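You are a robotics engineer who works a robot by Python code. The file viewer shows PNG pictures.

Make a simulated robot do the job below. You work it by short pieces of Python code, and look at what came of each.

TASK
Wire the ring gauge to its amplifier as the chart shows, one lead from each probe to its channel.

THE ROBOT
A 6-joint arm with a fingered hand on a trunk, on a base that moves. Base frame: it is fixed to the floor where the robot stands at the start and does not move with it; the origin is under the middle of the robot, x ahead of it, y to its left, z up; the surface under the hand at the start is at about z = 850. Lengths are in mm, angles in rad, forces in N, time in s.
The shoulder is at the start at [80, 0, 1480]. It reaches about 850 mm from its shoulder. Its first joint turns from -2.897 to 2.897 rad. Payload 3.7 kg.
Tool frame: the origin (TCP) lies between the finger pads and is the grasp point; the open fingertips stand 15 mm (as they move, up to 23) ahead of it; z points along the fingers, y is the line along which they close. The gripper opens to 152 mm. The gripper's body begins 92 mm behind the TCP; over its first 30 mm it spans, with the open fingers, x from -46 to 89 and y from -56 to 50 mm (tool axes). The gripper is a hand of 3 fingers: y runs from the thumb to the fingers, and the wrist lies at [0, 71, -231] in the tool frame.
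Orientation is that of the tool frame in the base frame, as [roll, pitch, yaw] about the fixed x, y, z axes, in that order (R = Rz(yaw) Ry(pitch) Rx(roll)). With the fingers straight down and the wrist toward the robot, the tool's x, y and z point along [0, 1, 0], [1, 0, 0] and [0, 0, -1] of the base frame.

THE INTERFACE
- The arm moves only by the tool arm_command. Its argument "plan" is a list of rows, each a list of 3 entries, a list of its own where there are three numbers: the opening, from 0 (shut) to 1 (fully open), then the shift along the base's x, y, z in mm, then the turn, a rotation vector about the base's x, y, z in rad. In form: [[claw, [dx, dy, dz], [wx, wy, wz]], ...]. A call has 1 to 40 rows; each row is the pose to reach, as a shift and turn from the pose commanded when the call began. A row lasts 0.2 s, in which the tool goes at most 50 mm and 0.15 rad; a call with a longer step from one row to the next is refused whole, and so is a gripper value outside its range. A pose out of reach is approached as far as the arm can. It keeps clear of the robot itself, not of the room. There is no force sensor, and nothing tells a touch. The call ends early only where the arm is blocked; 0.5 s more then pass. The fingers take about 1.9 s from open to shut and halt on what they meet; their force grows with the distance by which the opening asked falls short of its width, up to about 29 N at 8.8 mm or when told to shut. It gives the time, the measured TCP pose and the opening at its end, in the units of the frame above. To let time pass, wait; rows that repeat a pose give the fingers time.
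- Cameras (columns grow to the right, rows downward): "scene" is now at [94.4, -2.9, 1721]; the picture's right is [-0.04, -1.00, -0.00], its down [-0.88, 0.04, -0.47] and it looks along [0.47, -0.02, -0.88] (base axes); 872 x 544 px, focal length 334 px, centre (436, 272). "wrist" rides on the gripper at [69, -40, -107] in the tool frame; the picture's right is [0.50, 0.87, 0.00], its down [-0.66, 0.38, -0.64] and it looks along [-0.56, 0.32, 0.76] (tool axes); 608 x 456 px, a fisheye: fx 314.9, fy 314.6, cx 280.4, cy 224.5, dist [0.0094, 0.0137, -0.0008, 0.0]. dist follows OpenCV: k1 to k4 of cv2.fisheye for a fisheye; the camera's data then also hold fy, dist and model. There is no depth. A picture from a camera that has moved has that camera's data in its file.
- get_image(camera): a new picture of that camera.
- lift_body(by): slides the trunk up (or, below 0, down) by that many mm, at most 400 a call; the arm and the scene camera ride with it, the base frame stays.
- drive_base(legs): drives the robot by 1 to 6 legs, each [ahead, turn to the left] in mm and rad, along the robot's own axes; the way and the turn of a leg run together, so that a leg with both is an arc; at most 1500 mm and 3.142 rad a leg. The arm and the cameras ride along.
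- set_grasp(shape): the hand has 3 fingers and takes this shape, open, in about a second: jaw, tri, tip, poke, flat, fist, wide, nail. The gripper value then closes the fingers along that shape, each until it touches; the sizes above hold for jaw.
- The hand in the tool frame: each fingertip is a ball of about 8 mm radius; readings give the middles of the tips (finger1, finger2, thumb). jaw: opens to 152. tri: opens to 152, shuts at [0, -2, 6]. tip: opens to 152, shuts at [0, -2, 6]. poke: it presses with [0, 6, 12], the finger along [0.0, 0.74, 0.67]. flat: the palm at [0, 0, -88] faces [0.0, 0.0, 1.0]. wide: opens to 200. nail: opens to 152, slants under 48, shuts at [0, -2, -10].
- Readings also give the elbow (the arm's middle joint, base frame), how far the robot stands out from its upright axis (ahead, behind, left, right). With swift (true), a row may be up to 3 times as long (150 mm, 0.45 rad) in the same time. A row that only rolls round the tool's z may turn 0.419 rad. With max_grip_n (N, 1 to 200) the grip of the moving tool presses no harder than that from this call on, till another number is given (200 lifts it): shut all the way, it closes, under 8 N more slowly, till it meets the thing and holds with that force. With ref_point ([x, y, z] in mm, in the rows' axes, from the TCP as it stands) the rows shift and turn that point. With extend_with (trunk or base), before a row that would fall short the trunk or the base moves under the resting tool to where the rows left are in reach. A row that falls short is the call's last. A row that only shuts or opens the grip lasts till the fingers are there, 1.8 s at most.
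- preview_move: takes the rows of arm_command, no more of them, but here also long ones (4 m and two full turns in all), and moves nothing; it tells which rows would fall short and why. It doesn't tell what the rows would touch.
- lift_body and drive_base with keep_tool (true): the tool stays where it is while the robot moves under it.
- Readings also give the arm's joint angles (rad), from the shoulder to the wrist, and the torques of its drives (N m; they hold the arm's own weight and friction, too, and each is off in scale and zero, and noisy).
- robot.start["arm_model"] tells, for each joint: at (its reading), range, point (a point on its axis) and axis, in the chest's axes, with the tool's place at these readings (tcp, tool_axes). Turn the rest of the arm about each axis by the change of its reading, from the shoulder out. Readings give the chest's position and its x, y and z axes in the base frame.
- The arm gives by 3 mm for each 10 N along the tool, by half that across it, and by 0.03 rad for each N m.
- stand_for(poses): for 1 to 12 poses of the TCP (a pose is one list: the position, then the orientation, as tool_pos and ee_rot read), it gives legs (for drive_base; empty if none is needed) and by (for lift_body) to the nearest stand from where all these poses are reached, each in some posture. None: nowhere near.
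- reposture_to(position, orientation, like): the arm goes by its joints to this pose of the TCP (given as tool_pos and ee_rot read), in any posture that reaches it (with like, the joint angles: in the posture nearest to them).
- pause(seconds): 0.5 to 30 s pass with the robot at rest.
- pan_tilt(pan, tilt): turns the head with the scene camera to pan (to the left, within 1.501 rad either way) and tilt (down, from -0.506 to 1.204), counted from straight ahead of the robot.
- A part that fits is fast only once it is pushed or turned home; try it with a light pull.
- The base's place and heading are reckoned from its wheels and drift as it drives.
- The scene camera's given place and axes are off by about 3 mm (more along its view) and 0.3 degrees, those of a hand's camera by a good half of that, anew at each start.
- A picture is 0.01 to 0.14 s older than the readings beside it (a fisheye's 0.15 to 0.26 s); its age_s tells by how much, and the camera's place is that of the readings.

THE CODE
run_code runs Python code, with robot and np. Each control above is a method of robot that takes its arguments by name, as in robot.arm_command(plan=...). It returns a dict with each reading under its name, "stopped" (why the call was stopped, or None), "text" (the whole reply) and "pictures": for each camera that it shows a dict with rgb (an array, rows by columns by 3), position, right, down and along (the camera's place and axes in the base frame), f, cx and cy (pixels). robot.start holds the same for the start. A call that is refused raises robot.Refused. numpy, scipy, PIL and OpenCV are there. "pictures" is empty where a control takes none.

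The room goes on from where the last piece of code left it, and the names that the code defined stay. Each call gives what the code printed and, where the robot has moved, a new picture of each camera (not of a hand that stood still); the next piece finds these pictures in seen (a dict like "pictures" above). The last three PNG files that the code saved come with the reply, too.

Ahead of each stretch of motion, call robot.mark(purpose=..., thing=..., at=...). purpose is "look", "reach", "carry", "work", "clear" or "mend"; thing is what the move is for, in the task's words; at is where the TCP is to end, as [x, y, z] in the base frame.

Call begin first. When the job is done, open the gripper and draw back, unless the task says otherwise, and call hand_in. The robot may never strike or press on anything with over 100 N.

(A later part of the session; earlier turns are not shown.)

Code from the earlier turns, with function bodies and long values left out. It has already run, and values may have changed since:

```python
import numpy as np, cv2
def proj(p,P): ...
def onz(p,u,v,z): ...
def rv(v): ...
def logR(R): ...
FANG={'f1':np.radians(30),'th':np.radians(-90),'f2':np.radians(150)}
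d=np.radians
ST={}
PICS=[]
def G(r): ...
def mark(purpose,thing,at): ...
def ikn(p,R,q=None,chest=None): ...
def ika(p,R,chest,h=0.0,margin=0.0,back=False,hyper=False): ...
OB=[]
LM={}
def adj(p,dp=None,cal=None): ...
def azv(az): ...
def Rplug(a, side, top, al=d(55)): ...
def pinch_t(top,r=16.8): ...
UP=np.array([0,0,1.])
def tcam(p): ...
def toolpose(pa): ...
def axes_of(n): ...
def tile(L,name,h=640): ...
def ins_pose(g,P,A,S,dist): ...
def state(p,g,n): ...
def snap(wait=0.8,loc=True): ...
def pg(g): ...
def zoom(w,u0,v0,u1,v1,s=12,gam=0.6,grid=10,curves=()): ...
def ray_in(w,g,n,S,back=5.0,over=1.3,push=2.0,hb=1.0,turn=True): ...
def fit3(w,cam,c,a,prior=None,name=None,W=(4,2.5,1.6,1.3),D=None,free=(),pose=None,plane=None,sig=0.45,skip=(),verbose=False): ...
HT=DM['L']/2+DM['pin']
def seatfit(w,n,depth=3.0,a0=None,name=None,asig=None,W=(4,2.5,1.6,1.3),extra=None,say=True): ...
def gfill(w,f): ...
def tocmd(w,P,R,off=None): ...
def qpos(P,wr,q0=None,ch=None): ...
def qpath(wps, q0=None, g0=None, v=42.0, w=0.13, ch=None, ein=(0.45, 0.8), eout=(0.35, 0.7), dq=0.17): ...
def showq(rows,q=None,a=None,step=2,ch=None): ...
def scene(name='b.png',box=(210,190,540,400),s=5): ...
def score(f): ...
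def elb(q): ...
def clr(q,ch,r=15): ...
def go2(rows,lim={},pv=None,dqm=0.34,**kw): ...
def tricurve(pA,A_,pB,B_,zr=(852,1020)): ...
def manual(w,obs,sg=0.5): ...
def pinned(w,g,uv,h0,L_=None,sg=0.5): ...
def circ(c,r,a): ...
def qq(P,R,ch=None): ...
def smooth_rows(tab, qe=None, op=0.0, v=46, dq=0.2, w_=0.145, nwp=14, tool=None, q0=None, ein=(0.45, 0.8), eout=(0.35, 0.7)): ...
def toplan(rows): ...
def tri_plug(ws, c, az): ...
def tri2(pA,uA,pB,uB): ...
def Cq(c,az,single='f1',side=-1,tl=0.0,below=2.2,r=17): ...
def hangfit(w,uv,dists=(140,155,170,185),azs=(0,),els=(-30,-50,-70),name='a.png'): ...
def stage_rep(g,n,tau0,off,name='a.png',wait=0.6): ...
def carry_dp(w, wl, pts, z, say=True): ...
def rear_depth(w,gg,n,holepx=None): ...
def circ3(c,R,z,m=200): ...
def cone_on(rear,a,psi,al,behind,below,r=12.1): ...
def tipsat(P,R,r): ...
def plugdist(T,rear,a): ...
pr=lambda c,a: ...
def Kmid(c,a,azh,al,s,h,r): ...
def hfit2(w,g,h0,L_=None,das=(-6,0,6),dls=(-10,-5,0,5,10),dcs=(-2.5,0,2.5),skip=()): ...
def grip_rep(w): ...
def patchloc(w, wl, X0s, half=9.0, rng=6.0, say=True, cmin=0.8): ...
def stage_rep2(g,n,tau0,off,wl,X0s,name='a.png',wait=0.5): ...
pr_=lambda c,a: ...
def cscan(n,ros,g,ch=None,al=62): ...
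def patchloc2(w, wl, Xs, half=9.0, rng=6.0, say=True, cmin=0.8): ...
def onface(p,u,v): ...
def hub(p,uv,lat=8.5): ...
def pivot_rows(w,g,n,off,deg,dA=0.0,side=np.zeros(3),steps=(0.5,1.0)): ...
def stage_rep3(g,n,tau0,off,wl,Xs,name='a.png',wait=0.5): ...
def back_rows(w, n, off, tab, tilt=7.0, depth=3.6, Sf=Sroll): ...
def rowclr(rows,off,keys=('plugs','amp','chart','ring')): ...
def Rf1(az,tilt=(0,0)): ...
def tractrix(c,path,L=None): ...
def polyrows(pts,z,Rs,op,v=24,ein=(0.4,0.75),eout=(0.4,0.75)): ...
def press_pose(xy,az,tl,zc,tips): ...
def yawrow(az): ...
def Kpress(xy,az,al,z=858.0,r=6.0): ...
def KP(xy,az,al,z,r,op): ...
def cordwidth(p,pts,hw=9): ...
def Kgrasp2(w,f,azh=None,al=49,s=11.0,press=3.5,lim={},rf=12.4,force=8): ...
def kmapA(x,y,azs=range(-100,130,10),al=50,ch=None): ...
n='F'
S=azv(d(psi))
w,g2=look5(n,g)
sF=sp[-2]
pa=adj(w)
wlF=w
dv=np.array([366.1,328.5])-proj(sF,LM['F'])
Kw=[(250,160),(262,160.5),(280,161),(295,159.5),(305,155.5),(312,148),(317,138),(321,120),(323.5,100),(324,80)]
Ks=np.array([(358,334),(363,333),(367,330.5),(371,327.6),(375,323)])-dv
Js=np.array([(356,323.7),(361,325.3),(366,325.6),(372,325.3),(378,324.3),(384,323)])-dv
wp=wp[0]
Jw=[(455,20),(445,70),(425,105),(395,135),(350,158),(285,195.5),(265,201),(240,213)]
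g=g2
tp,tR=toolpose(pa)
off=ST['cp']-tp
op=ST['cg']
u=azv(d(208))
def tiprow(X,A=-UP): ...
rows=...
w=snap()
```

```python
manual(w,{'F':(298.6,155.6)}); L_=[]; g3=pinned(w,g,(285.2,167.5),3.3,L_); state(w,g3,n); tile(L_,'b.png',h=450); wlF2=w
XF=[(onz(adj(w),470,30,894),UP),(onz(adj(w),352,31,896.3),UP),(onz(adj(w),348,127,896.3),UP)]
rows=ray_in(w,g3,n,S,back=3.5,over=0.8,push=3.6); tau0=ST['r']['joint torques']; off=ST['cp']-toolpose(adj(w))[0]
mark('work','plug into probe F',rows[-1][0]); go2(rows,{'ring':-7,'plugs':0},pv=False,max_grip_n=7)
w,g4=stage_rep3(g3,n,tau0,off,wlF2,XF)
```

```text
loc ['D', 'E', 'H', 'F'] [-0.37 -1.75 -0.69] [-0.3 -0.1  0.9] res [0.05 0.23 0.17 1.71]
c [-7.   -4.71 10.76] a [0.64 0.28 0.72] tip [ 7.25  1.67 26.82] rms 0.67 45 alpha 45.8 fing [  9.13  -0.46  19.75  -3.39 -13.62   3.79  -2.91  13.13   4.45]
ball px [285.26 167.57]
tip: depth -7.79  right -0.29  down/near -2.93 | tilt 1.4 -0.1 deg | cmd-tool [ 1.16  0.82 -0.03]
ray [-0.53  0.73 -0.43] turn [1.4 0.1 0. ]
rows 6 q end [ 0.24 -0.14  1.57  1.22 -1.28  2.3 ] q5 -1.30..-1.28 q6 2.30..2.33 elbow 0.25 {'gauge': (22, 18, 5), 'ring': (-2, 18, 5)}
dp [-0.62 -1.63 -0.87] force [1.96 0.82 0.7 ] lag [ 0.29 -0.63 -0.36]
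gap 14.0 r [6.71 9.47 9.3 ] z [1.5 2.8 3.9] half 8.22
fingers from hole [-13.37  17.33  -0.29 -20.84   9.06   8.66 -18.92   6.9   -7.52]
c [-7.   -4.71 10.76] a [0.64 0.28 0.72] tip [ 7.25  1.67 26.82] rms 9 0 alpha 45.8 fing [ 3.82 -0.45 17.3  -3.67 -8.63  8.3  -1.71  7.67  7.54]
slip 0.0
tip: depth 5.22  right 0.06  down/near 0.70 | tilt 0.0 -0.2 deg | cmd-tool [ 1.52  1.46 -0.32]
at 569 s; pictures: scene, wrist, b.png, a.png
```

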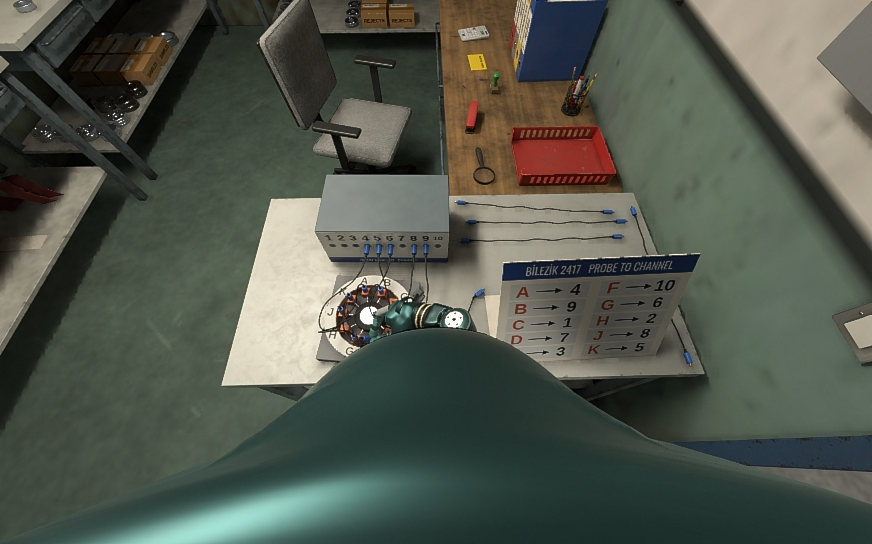

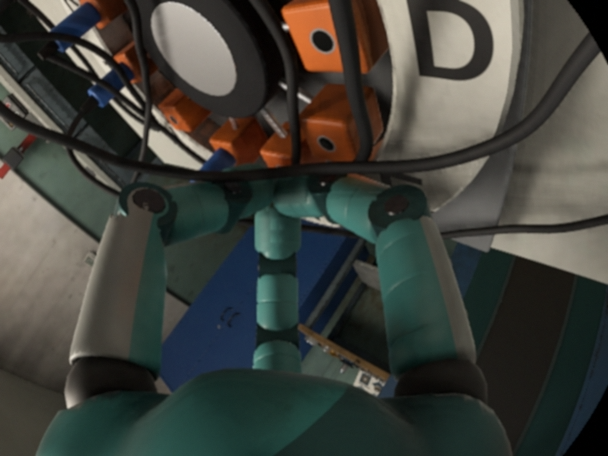

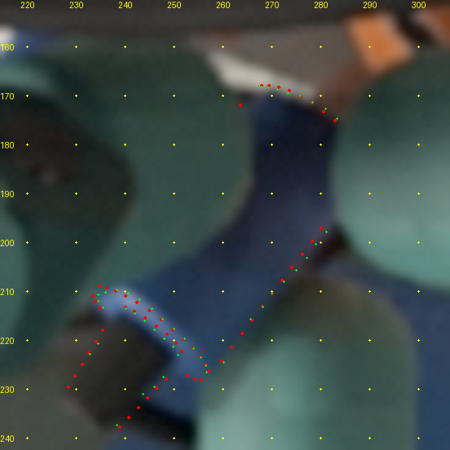

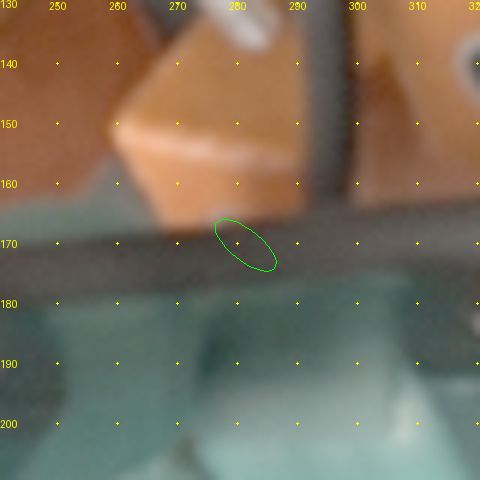

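```python
Pa,Ra=ST['cp'].copy(),ST['cR'].copy(); z=Ra[:,2]
rows=[(Pa+UP*5-z*3,Ra,G(14)),(Pa+UP*16-z*12,Ra,G(17)),(Pa+UP*24-z*26,Ra,G(22))]
mark('mend','plug that slipped at probe F',rows[-1][0]); go2(rows,{'ring':-7},max_grip_n=9)
w=snap(); zoom(w,150,60,450,300,s=5,gam=0.6).save('a.png'); s_=scene('b.png',box=(300,240,520,380),s=6)
```

```text
rows 3 q end [ 0.3  -0.13  1.74  1.19 -1.4   2.43] q5 -1.40..-1.30 q6 2.32..2.43 elbow 0.25 {'gauge': (29, 18, 0), 'ring': (5, 18, 0)}
at 570 s; pictures: scene, wrist, a.png, b.png
```

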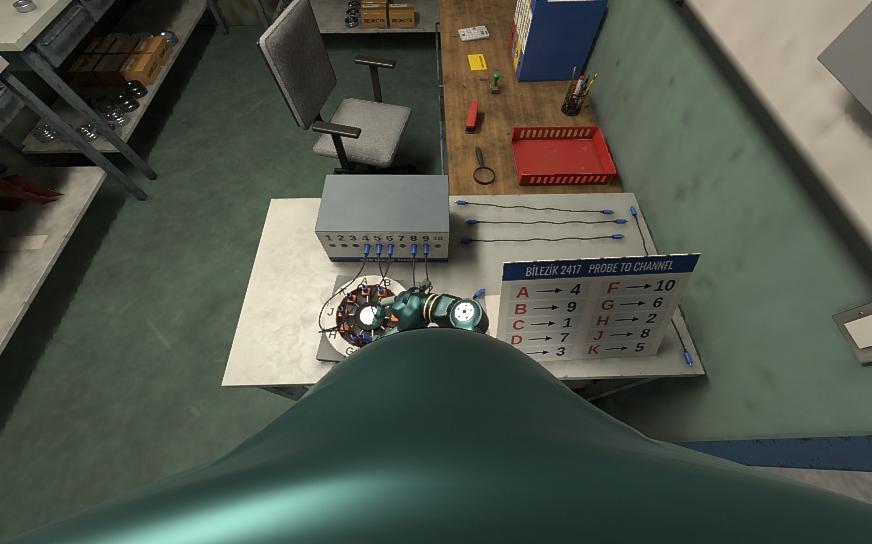

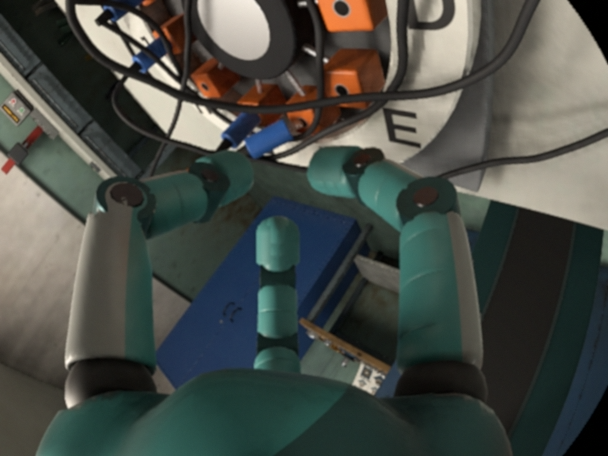

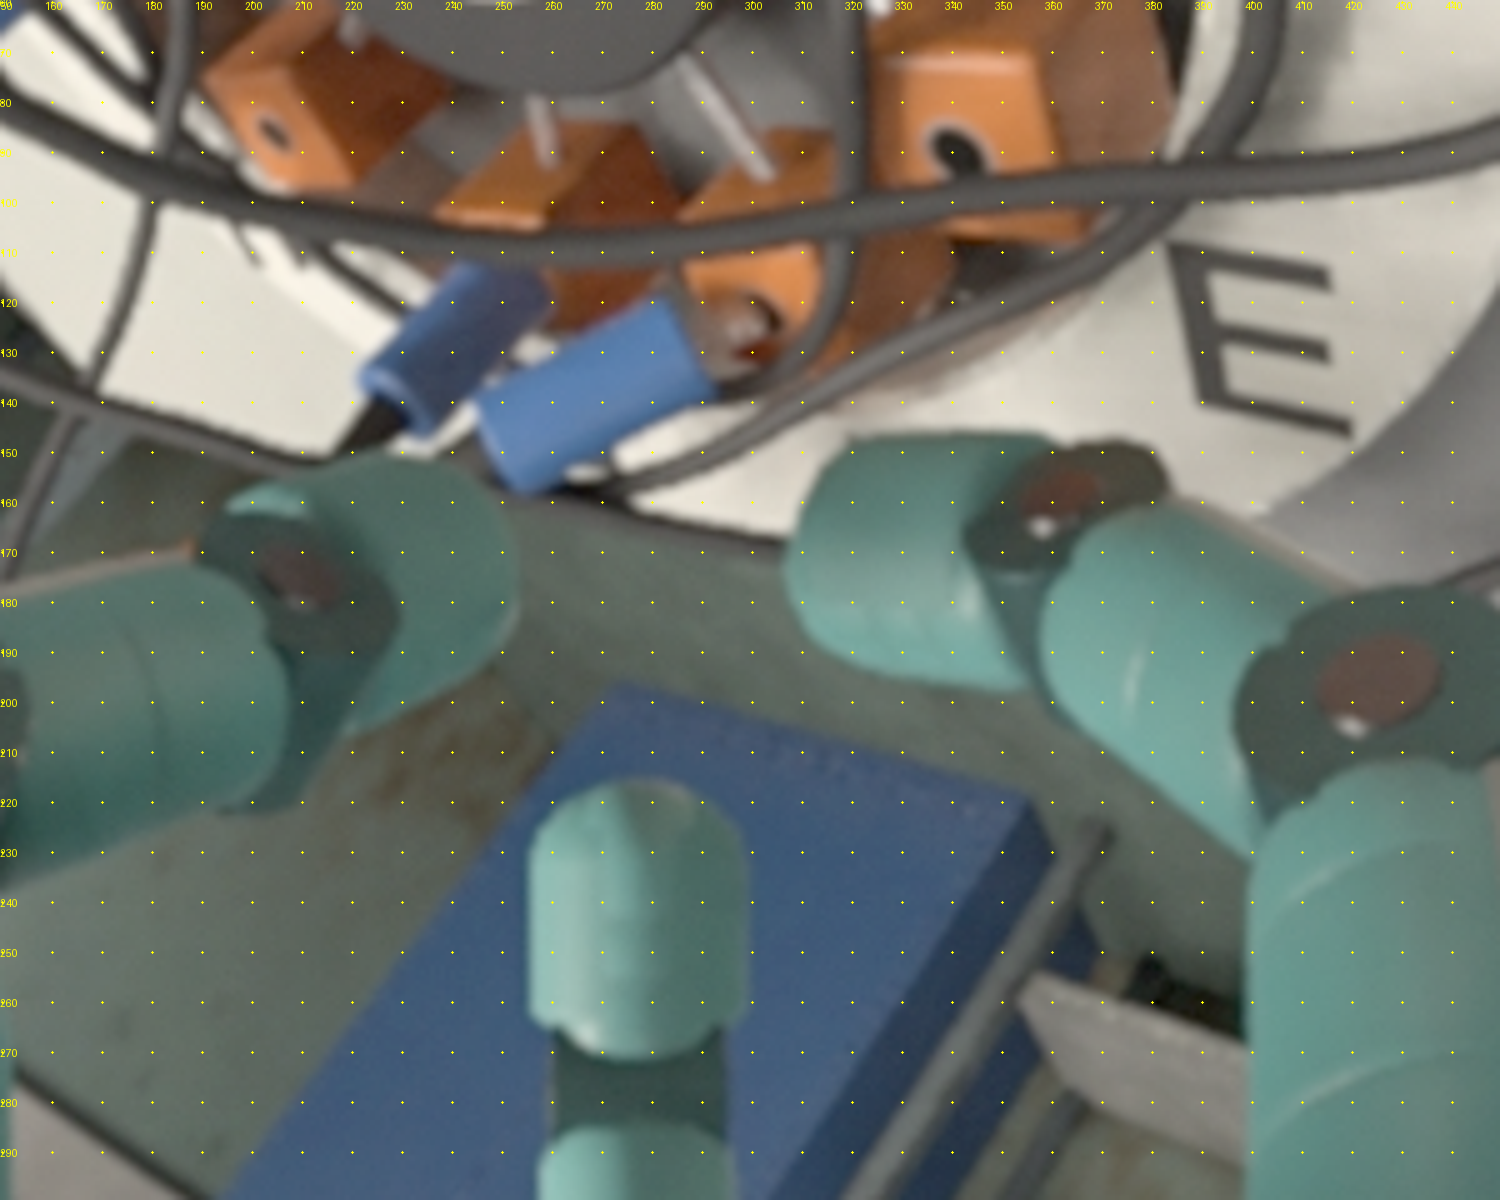

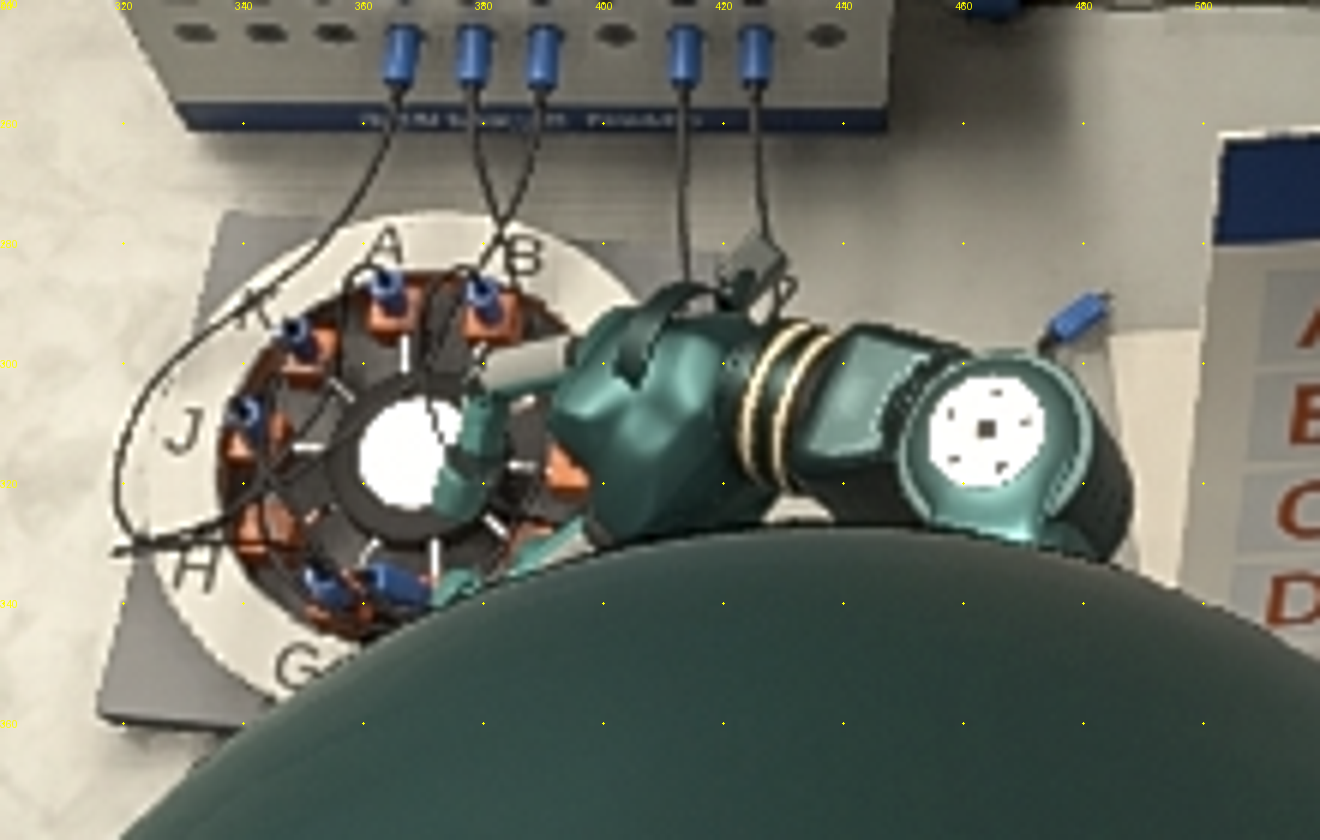

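```python
print([o[1:4] for o in OB if o[0] is w]); patchloc2(w,wlF2,XF[1:]+[(onz(adj(wlF),420,148,894),UP)])
ax,ay,nn=axes_of(n); o=[]; ex=lambda c,a:[((c+a*(HT-2.55)-LM[n])@-nn-0.3)/1.0]
for tl in (25,35,45):
    for dr in (70,90,110):
        a0=-UP*np.cos(d(tl))-azv(d(dr))*np.sin(d(tl)); o.append(seatfit(w,n,2.8,a0=a0,say=False,W=(5,3,1.6),extra=ex))
f_=max(o,key=score); L_=[]; hh=seatfit(w,n,f_['depth'],a0=f_['a'],name=L_,W=(2,1.4),extra=ex); print(hh, 'lean %.0f toward %.0f'%(np.degrees(np.arccos(-hh['a'][2])),np.degrees(np.arctan2(-hh['a'][1],-hh['a'][0]))))
print(proj(s_,[hh['c']-hh['a']*12.85,hh['c'],hh['c']+hh['a']*12.85]))
L_.append(zoom(s_,345,325,380,350,s=16,gam=0.7,grid=5)); tile(L_,'a.png',h=480)
```

```text
[('H', np.float64(204.48634673974757), np.float64(86.52688545575589))]
[470.3 164.5 896.3] corr 0.12 [-0.5   2.25]
[432.2 183.7 896.3] corr 0.93 [0.25 2.5 ]
[408.8 160.5 894. ] corr 0.90 [-0.5  2. ]
loc ['H', '_1', '_2'] [-0.58 -1.03 -1.03] [-1.6  0.   0.8] res [0.09 0.59 0.35]
F: tip depth -0.8 right 1.3 down -0.3; tilt right 44.1 down 1.8; rms 0.49 n 58 [0.6 1.7]
{'c': array([413.17, 236.72, 913.11]), 'a': array([-0.03, -0.7 , -0.72]), 'n': 58, 'inl': 53.33833786305466, 'rms': 0.49, 'az': -92.62889008663427, 'sd': array([0.6, 1.7]), 'depth': -0.7929127540761556, 'tilt': array([44.14,  1.83])} lean 44 toward 87
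[[361.21 337.29]
 [365.6  338.35]
 [369.9  339.38]]
at 570 s; pictures: a.png
```

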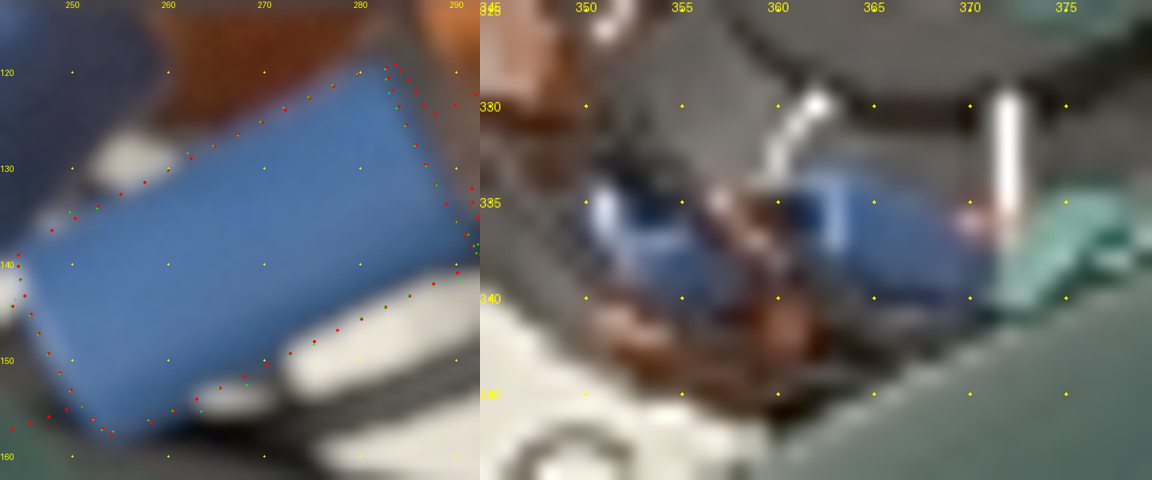

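```python
ex=lambda c,a:np.r_[((c+a*(HT-2.55)-LM[n])@-nn+0.5)/1.5,(proj(s_,c)-[366.2,337.9])/0.35]
hh=seatfit(w,n,1.0,a0=hh['a'],W=(2,1.4),extra=ex); print(hh['c'],hh['a'],np.degrees(np.arccos(-hh['a'][2])), hh['c']+hh['a']*(HT-2.55)-LM[n])
def Tpose(c,a,up,al,s,h,r,roll=0.0):
    # tripod grip: pair at s from the rear, h above the axis (toward f1)
    up=up-a*(up@a); up/=np.linalg.norm(up); up=rv(a*d(roll))@up; R=Rplug(a,up,'f1',d(al)); m=pinch_t('f1',r); m[2]=5.5
    return np.asarray(c)+a*(s-12.85)+up*h-R@m,R
for al in (52,60):
  for ro in (-40,-20,0,20,40):
    P,R=Tpose(hh['c'],hh['a'],UP,al,9,-3.5,20,ro); s=[q for q in ika(P,R,ST['chest'],ST['h'],margin=0.02) if abs(q[3])<2.2 and q[2]>0.2]
    f1az=np.degrees(np.arctan2(*(R@[np.cos(FANG['f1']),np.sin(FANG['f1']),0])[1::-1]))
    print(al,ro,'f1az %.0f'%f1az,np.round(R[:,2],2),[(np.round(q,2).tolist(),round(elb(q),2),clr(q,ST['chest'],20)) for q in s])
```

```text
F: tip depth 0.2 right 1.4 down 0.0; tilt right 38.2 down 4.6; rms 0.51 n 42 [0.9 2.8]
[413.94 234.92 913.58] [-0.08 -0.62 -0.78] 38.63253533277111 [0.2  0.17 1.82]
52 -40 f1az -67 [-0.41 -0.07 -0.91] [([-0.34, 0.15, 1.59, 0.45, -1.56, 2.65], np.float64(0.55), {'ring': (5, 22), 'plugs': (5, 23)})]
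52 -20 f1az -82 [-0.21 -0.01 -0.98] [([-0.4, -0.03, 1.84, 0.25, -1.34, 2.89], np.float64(0.37), {'ring': (8, 22), 'plugs': (10, 22)})]
52 0 f1az -97 [-0.   -0.01 -1.  ] []
52 20 f1az -113 [ 0.2  -0.07 -0.98] [([-0.82, -0.24, 1.94, -0.66, -1.07, -2.37], np.float64(0.18), {'ring': (8, 27), 'plugs': (11, 27)})]
52 40 f1az -128 [ 0.38 -0.17 -0.91] [([-1.07, -0.2, 1.79, -1.09, -1.33, -1.84], np.float64(0.22), {'ring': (5, 27), 'plugs': (6, 27)})]
60 -40 f1az -64 [-0.35 -0.2  -0.92] [([-0.43, 0.15, 1.62, 0.32, -1.57, 2.66], np.float64(0.55), {'ring': (5, 22), 'plugs': (3, 23)})]
60 -20 f1az -80 [-0.19 -0.15 -0.97] [([-0.51, 0.0, 1.82, 0.09, -1.38, 2.95], np.float64(0.41), {'ring': (8, 22), 'plugs': (10, 22)})]
60 0 f1az -97 [-0.02 -0.15 -0.99] [([-0.66, -0.11, 1.91, -0.26, -1.22, -2.93], np.float64(0.31), {'ring': (11, 22), 'plugs': (15, 22)})]
60 20 f1az -115 [ 0.15 -0.19 -0.97] [([-0.87, -0.15, 1.88, -0.7, -1.24, -2.41], np.float64(0.27), {'ring': (8, 27), 'plugs': (11, 27)})]
60 40 f1az -131 [ 0.29 -0.28 -0.92] [([-1.06, -0.11, 1.73, -1.05, -1.44, -1.96], np.float64(0.31), {'ring': (5, 27), 'plugs': (5, 28)})]
at 570 s; pictures: none, as the robot has not moved
```

```python
w_a=w; hh_a=hh; off=ST['cp']-toolpose(adj(w))[0]
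P,R=Tpose(hh['c'],hh['a'],UP,56,9,-3.5,21,-23); Pl=P-R[:,2]*19+off; qa=ikn(ST['cp'],ST['cR']); ql=ikn(Pl,R,qq(P,R)[0]); print(Pl,ql)
rows=qpath([(qpos((ST['cp']+Pl)/2+UP*8,(qa[3:]+ql[3:])/2),G(21)),(ql,G(21))],dq=0.2,w=0.13); showq(rows)
mark('mend','plug leaning in probe F',P); go2(rows,max_grip_n=9); w=snap(); print([o[1] for o in OB if o[0] is w],ST['cp']-toolpose(adj(w))[0])
zoom(w,150,80,400,280,s=6,gam=0.6,curves=[(proj(adj(w),circ(hh['c']+hh['a']*k_,6.85,hh['a'])),(0,255,0)) for k_ in (-12.85,12.85)]).save('a.png')
```

```text
[422.91 233.53 940.13] [-0.44  0.04  1.85  0.21 -1.46  2.89]
0 [417. 195. 959.] [ 0.26 -0.13  1.77  1.14 -1.4   2.45] z [-0.1  0.7 -0.7] 
2 [419. 204. 962.] [ 0.1  -0.1   1.88  0.93 -1.42  2.55] z [-0.2  0.5 -0.9] 
4 [419. 214. 955.] [-0.11 -0.06  1.92  0.66 -1.43  2.68] z [-0.2  0.3 -0.9] 
6 [422. 226. 945.] [-0.33  0.    1.89  0.36 -1.45  2.82] z [-0.2  0.  -1. ] 
8 [423. 233. 940.] [-0.44  0.04  1.85  0.21 -1.46  2.89] z [-0.2 -0.1 -1. ] 
rows 9 q end [-0.44  0.04  1.85  0.21 -1.46  2.89] q5 -1.46..-1.40 q6 2.45..2.89 elbow 0.26 {'ring': (27, 22, 8), 'plugs': (13, 22, 8)}
['D', 'E', 'H'] [0.43 1.13 0.01]
at 572 s; pictures: scene, wrist, a.png
```

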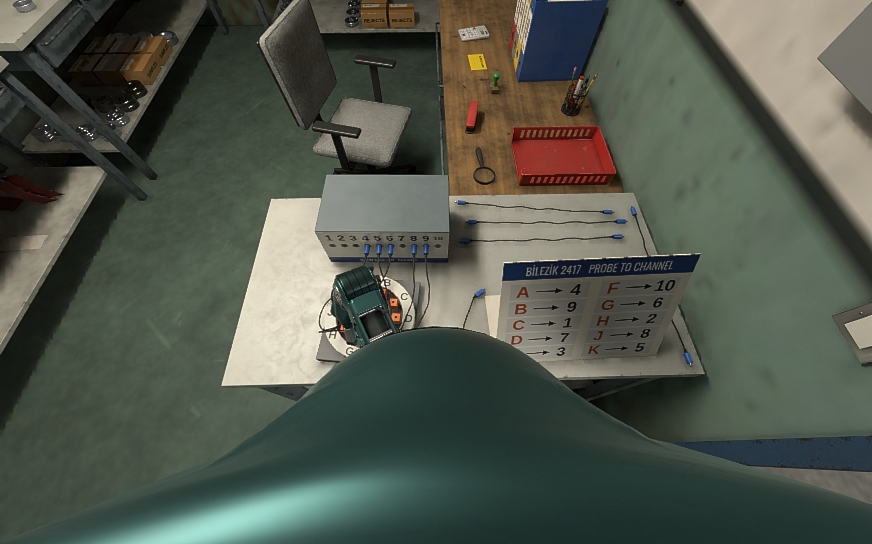

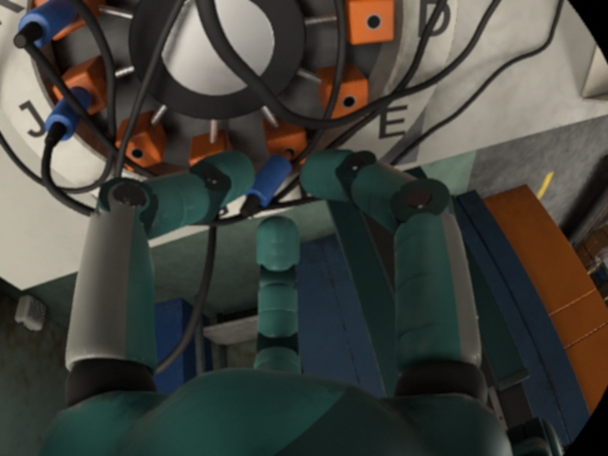

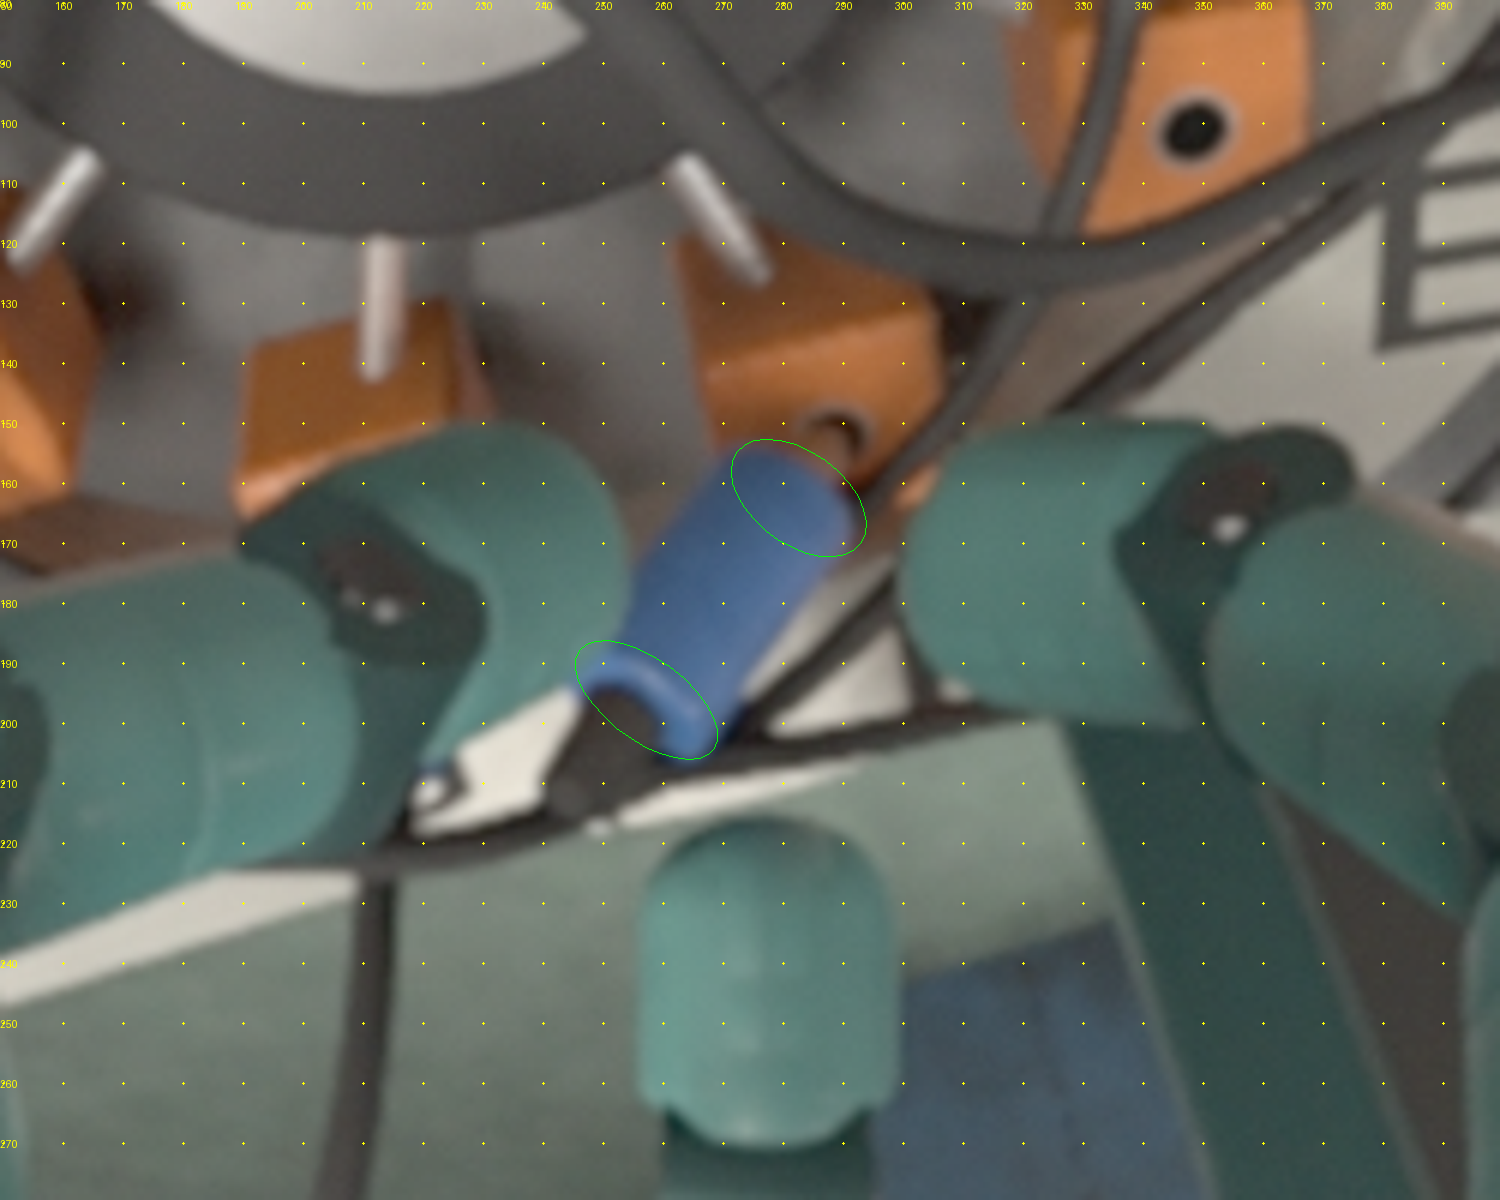

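```python
manual(w,{'F':(288.6,152.3)}); pa=adj(w); L_=[]
ex=lambda c,a:np.r_[((c+a*(HT-2.55)-LM[n])@-nn+0.8)/1.5,(proj(adj(w_a),c)-proj(adj(w_a),np.array([413.17,236.72,913.11])))/0.6]
hh=seatfit(w,n,1.0,a0=hh['a'],W=(3,2,1.4),extra=ex,name=L_); print(hh['c'],hh['a'],np.degrees(np.arccos(-hh['a'][2])), hh['c']+hh['a']*(HT-2.55)-LM[n]); tile(L_,'a.png',h=400)
up=UP-hh['a']*hh['a'][2]; up/=np.linalg.norm(up); Mx=np.stack([hh['a'],np.cross(up,hh['a']),up],1); rear=hh['c']-hh['a']*12.85
Ja=[(385,100),(360,113),(340,122.5),(320,133),(300,144),(285,153),(272,158),(250,157),(215,151.5),(180,143),(150,135)]
T1=tricurve(pa,[(335,143),(297,178),(287,188),(276,198),(235,218.5),(205,222.5)],adj(w_a),Ja,zr=(895,960)); print('J',np.round(T1,1),np.round((T1[:,:3]-rear)@Mx,1))
T2=tricurve(pa,[(262,208),(280,204.5),(300,201),(320,198)],adj(w_a),[(245,157),(270,162.5),(290,166),(305,168.5),(440,176)],zr=(895,960)); print('own',np.round(T2,1),np.round((T2[:,:3]-rear)@Mx,1))
print('K',np.round(np.array([onz(pa,*uv,898.3) for uv in ((311,143),(303,153),(295,161))])-LM[n],1))
```

```text
loc ['D', 'E', 'H', 'F'] [ 0.2  -2.28  0.63] [-0.3  0.   1.7] res [0.09 0.13 0.08 0.36]
F: tip depth 0.1 right 1.1 down -0.1; tilt right 40.4 down 3.8; rms 0.62 n 42 [0.4 0.9]
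[413.67 235.84 913.17] [-0.07 -0.65 -0.76] 40.64073728087021 [0.22 0.52 1.85]
J [[412.6 196.9 901.5   0. ]
 [452.6 218.9 959.5   0. ]
 [442.7 224.  952.5   0.1]
 [427.7 231.4 941.    0. ]
 [397.2 262.3 916.5   1.4]
 [416.8 270.8 930.5   0. ]] [[ 47.    2.8  21.8]
 [-13.9  40.4  40. ]
 [-11.2  30.1  32.3]
 [ -6.3  14.4  20.4]
 [ -5.7 -19.  -16.5]
 [-23.2  -0.4 -15.3]]
own [[410.1 242.6 927.5   0. ]
 [405.6 234.2 925.    0. ]
 [393.3 225.  916.    0. ]
 [394.4 214.1 919.5   3.1]] [[ -2.2  -4.3   4.5]
 [  5.4  -7.9   9.5]
 [ 19.  -19.2  11.6]
 [ 23.4 -16.9  22. ]]
K [[  3.  -13.3   2. ]
 [ -1.9  -7.5   2. ]
 [ -5.5  -1.8   2. ]]
at 572 s; pictures: a.png
```

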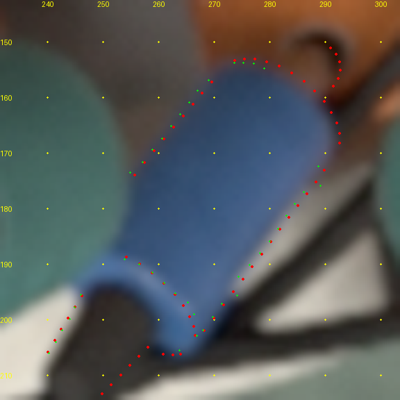

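```python
off=ST['cp']-toolpose(pa)[0]; a=hh['a']; P,R=Tpose(hh['c'],a,UP,56,8.5,-4.3,15.2,-22); Pg,Rg=tocmd(w,P,R,off); Pa=ST['cp'].copy(); print((Pa-Pg)@Mx)
rows=[(Pg-a*21+up*7,Rg,G(21)),(Pg-a*19+up*1,Rg,G(21)),(Pg-a*9,Rg,G(21)),(Pg,Rg,G(21))]; rowclr(rows,off,keys=('plugs','ring'))
go2(rows,{'plugs':-1,'ring':0},max_grip_n=8); w=snap(); pa=adj(w); print([o[1] for o in OB if o[0] is w])
L_=[]; ex=lambda c,a:np.r_[((c+a*(HT-2.55)-LM[n])@-nn+1.5)/1.0]
h2=seatfit(w,n,0.2,a0=a,W=(4,2.5,1.4),extra=ex,name=L_); tp,tR=toolpose(pa); print(h2['c'],h2['a'],((w['tips']@tR.T+tp-(h2['c']-h2['a']*12.85))@Mx).ravel())
L_.append(zoom(w,200,120,360,260,s=5,gam=0.6)); tile(L_,'a.png',h=600)
```

```text
[-14.14   7.11  14.82]
[-0.51  0.04  1.84  0.15 -1.47  2.93] {'plugs': (2, 22), 'ring': (27, 22)}
[-0.51  0.05  1.82  0.15 -1.45  2.94] {'plugs': (0, 22), 'ring': (21, 22)}
[-0.5   0.03  1.8   0.16 -1.42  2.92] {'plugs': (1, 22), 'ring': (13, 22)}
[-0.48  0.02  1.79  0.16 -1.4   2.9 ] {'plugs': (5, 22), 'ring': (6, 22)}
rows 4 q end [-0.49  0.03  1.79  0.16 -1.4   2.9 ] q5 -1.47..-1.40 q6 2.90..2.94 elbow 0.43 {'ring': (6, 22, 3), 'plugs': (0, 22, 1)}
['D', 'E', 'H']
F: tip depth 0.7 right 1.1 down 0.1; tilt right 41.0 down 4.1; rms 0.50 n 59 [0.7 1.1]
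[413.6  236.07 912.34] [-0.07 -0.66 -0.75] [ 23.9    6.38  18.35   7.28 -20.58   1.21   6.28  13.53 -12.71]
at 574 s; pictures: scene, wrist, a.png
```

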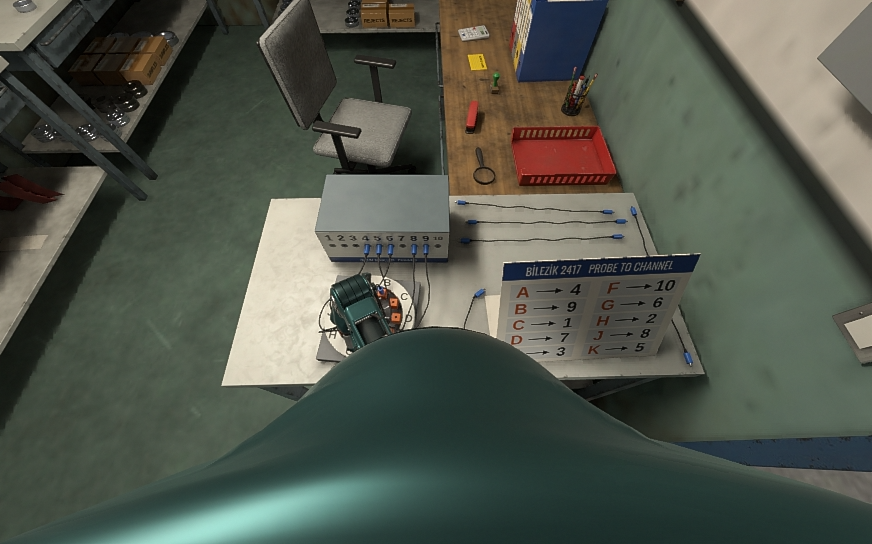

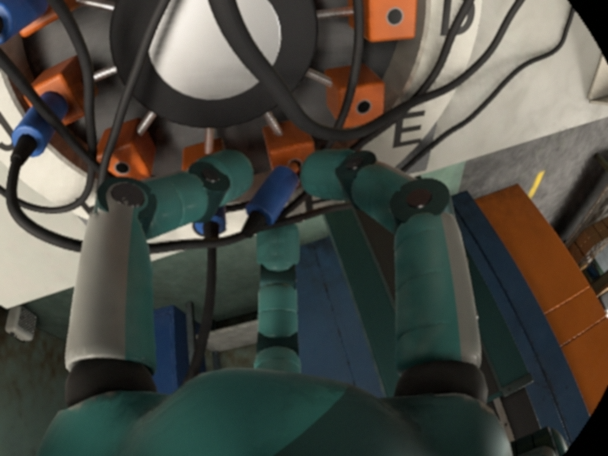

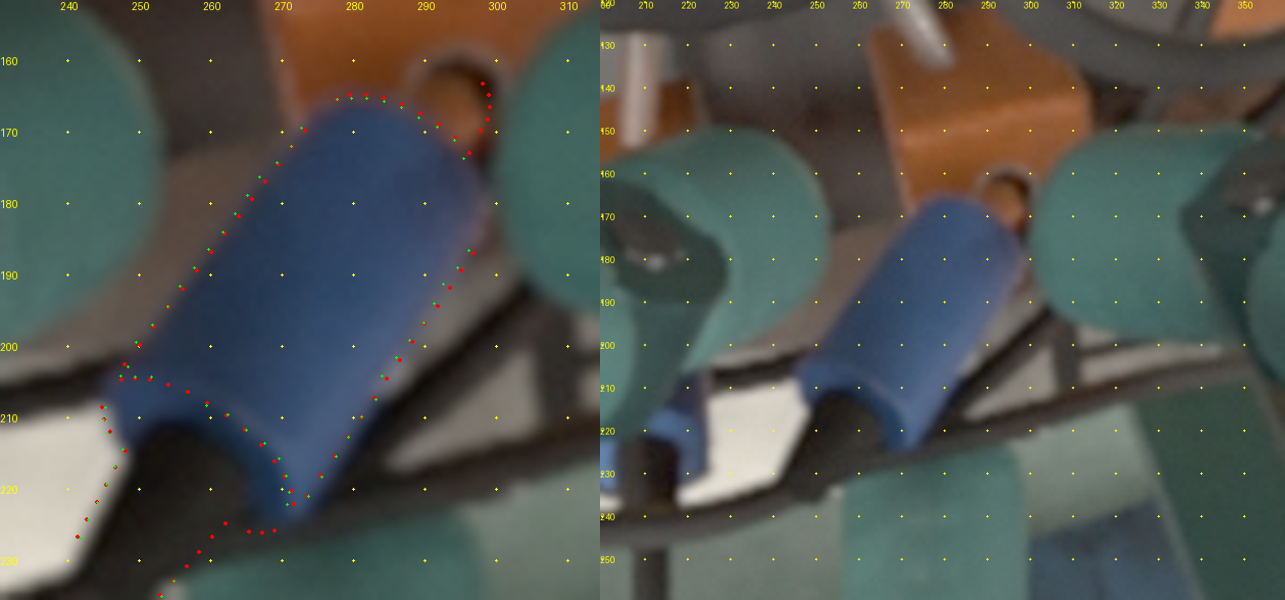

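```python
Pa,Ra=ST['cp'].copy(),ST['cR'].copy(); P1=Pa+Mx@np.array([0.3,0.8,0])
go2([(P1,Ra,G(17.5)),(P1,Ra,G(12.4))],{'plugs':-1,'ring':0},max_grip_n=8); w=snap(); pa=adj(w); grip_rep(w); tp,tR=toolpose(pa); L_=[]
g0=dict(c=tR.T@(h2['c']-tp),a=tR.T@h2['a'])
def tripfit(w,g0,L_=None,sc=2.0,sa=0.12,skip=('pin','ball'),tri=0.8):
    # plug in the hand, touching all three fingertips
    def pr(c,a):
        e=w['tips']-c; e=e-np.outer(e@a,a); return np.r_[(np.linalg.norm(e,axis=1)-13.6)/np.array([2.0,tri,tri]),(c-g0['c'])/sc,(a-g0['a'])/sa]
    o=[fit3(w,tcam(w),g0['c']+g0['a']*dc,g0['a'],prior=pr,W=(5,3,1.6),skip=skip) for dc in (0,-2,2,-4)]
    f_=max(o,key=score); gg=gfill(w,fit3(w,tcam(w),f_['c'],f_['a'],prior=pr,W=(2,1.4),skip=skip,name=L_)); gg['h']=float(gg['fingers'][1:,2].mean()); pg(gg); return gg
g=tripfit(w,g0,L_); state(w,g,n); L_.append(zoom(w,200,120,360,260,s=5,gam=0.6)); tile(L_,'a.png',h=600)
```

```text
rows 2 q end [-0.48  0.03  1.78  0.16 -1.4   2.9 ] q5 -1.40..-1.40 q6 2.90..2.90 elbow 0.43 {'ring': (7, 22, 0), 'plugs': (5, 23, 1)}
gap 20.6 r [15.04 15.44 17.1 ] z [5.4 3.4 5.5] half 14.22
c [-1.25 -1.45  8.98] a [0.4  0.34 0.85] tip [ 7.7   6.16 28.05] rms 0.35 44 alpha 58.4 fing [  5.66   0.27  16.25  -6.31 -14.82  -1.92  -7.78  13.5   -3.97]
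tip: depth 3.12  right 0.94  down/near 2.07 | tilt 35.9 9.9 deg | cmd-tool [0.92 1.16 0.4 ]
at 575 s; pictures: scene, wrist, a.png
```

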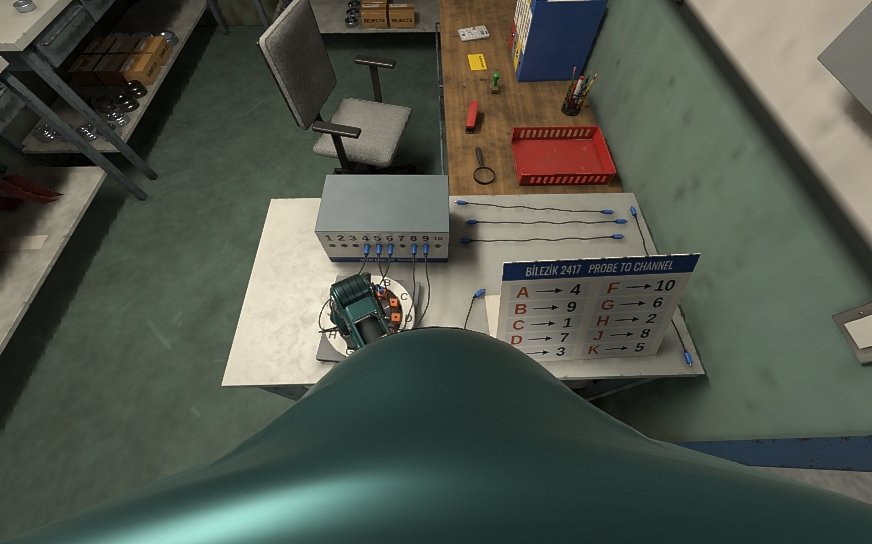

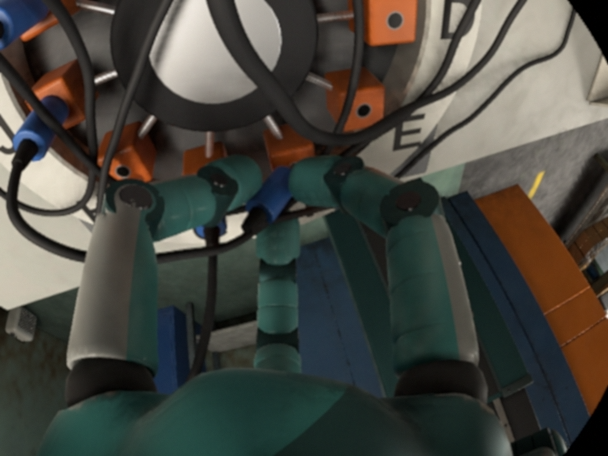

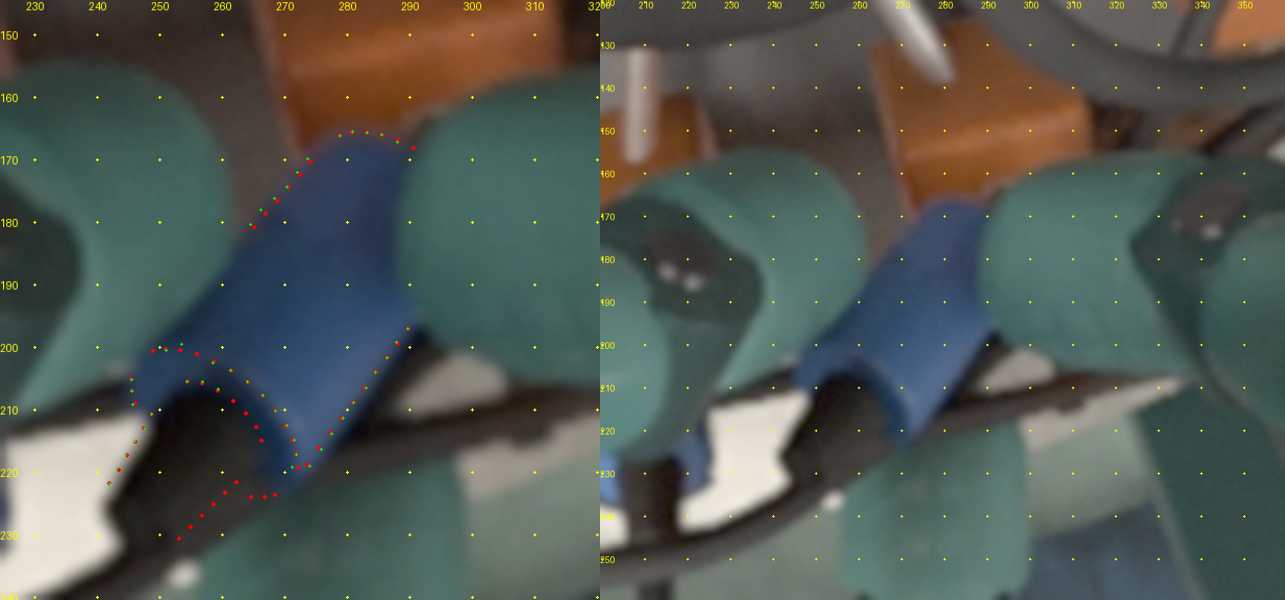

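```python
h3=seatfit(w,n,0.7,a0=h2['a'],W=(3,2,1.4),extra=ex); g=gfill(w,dict(c=tR.T@(h3['c']-tp),a=tR.T@h3['a'],rms=h3['rms'],n=h3['n'])); pg(g); g['h']=-3.0
off=ST['cp']-tp; op=ST['cg']; psi=-82; S=azv(d(psi)); Pa,Ra=ST['cp'].copy(),ST['cR'].copy()
P,R=ins_pose(g,LM[n]+UP*4.5,-UP,S,0.0); Pc,Rc=tocmd(w,P,R,off); tip0=Pa+Ra@g['tip']; tip1=Pc+Rc@g['tip']; dR=logR(Rc@Ra.T); print(np.degrees(np.linalg.norm(dR)),tip1-tip0)
rows=[]
for t,u_ in ((0.05,0.5),(0.18,0.9),(0.34,1),(0.5,1),(0.66,1),(0.82,1),(0.94,1),(1,1)):
    R1=rv(dR*t)@Ra; rows.append((tip0+(tip1-tip0)*u_-R1@g['tip'],R1,op))
rowclr(rows[1::2],off,keys=('plugs','ring'))
mark('mend','plug upright over probe F',Pc); go2(rows,{'plugs':-1,'ring':0},max_grip_n=8); w=snap(); grip_rep(w); L_=[]; print([o[1] for o in OB if o[0] is w])
g2=tripfit(w,g,L_); state(w,g2,n); L_.append(zoom(w,200,120,360,260,s=5,gam=0.6)); tile(L_,'a.png',h=600)
```

```text
F: tip depth 0.1 right 1.7 down 0.2; tilt right 41.0 down 4.1; rms 9.00 n 0 None
c [-1.63 -0.38  6.31] a [0.49 0.29 0.82] tip [ 9.31  6.06 24.76] rms 9 0 alpha 55.5 fing [  8.68   0.89  14.22  -5.63 -13.07  -3.15  -4.68  15.27  -5.26]
42.077257547713025 [0.17 1.66 4.51]
[-0.39 -0.03  1.85  0.29 -1.35  2.85] {'plugs': (9, 23), 'ring': (15, 22)}
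[-0.2  -0.12  1.89  0.57 -1.25  2.69] {'plugs': (16, 23), 'ring': (16, 17)}
[-0.   -0.17  1.84  0.89 -1.21  2.48] {'plugs': (21, 22), 'ring': (14, 17)}
[ 0.11 -0.19  1.77  1.07 -1.22  2.35] {'plugs': (25, 22), 'ring': (13, 17)}
rows 8 q end [ 0.11 -0.19  1.77  1.07 -1.21  2.35] q5 -1.39..-1.20 q6 2.35..2.89 elbow 0.20 {'ring': (11, 22, 0), 'plugs': (7, 22, 0)}
gap 17.6 r [11.41 12.52 16.6 ] z [3.9 3.5 5.5] half 12.45
['D', 'E', 'H']
c [-1.09 -3.01  6.73] a [0.32 0.25 0.91] tip [ 6.07  2.61 27.19] rms 0.45 26 alpha 66.0 fing [  3.1   -1.65  13.82  -4.02 -12.76  -2.77  -4.21  12.05  -4.94]
tip: depth -4.83  right -5.67  down/near -1.47 | tilt -10.1 4.0 deg | cmd-tool [0.3  0.73 0.64]
at 578 s; pictures: scene, wrist, a.png
```

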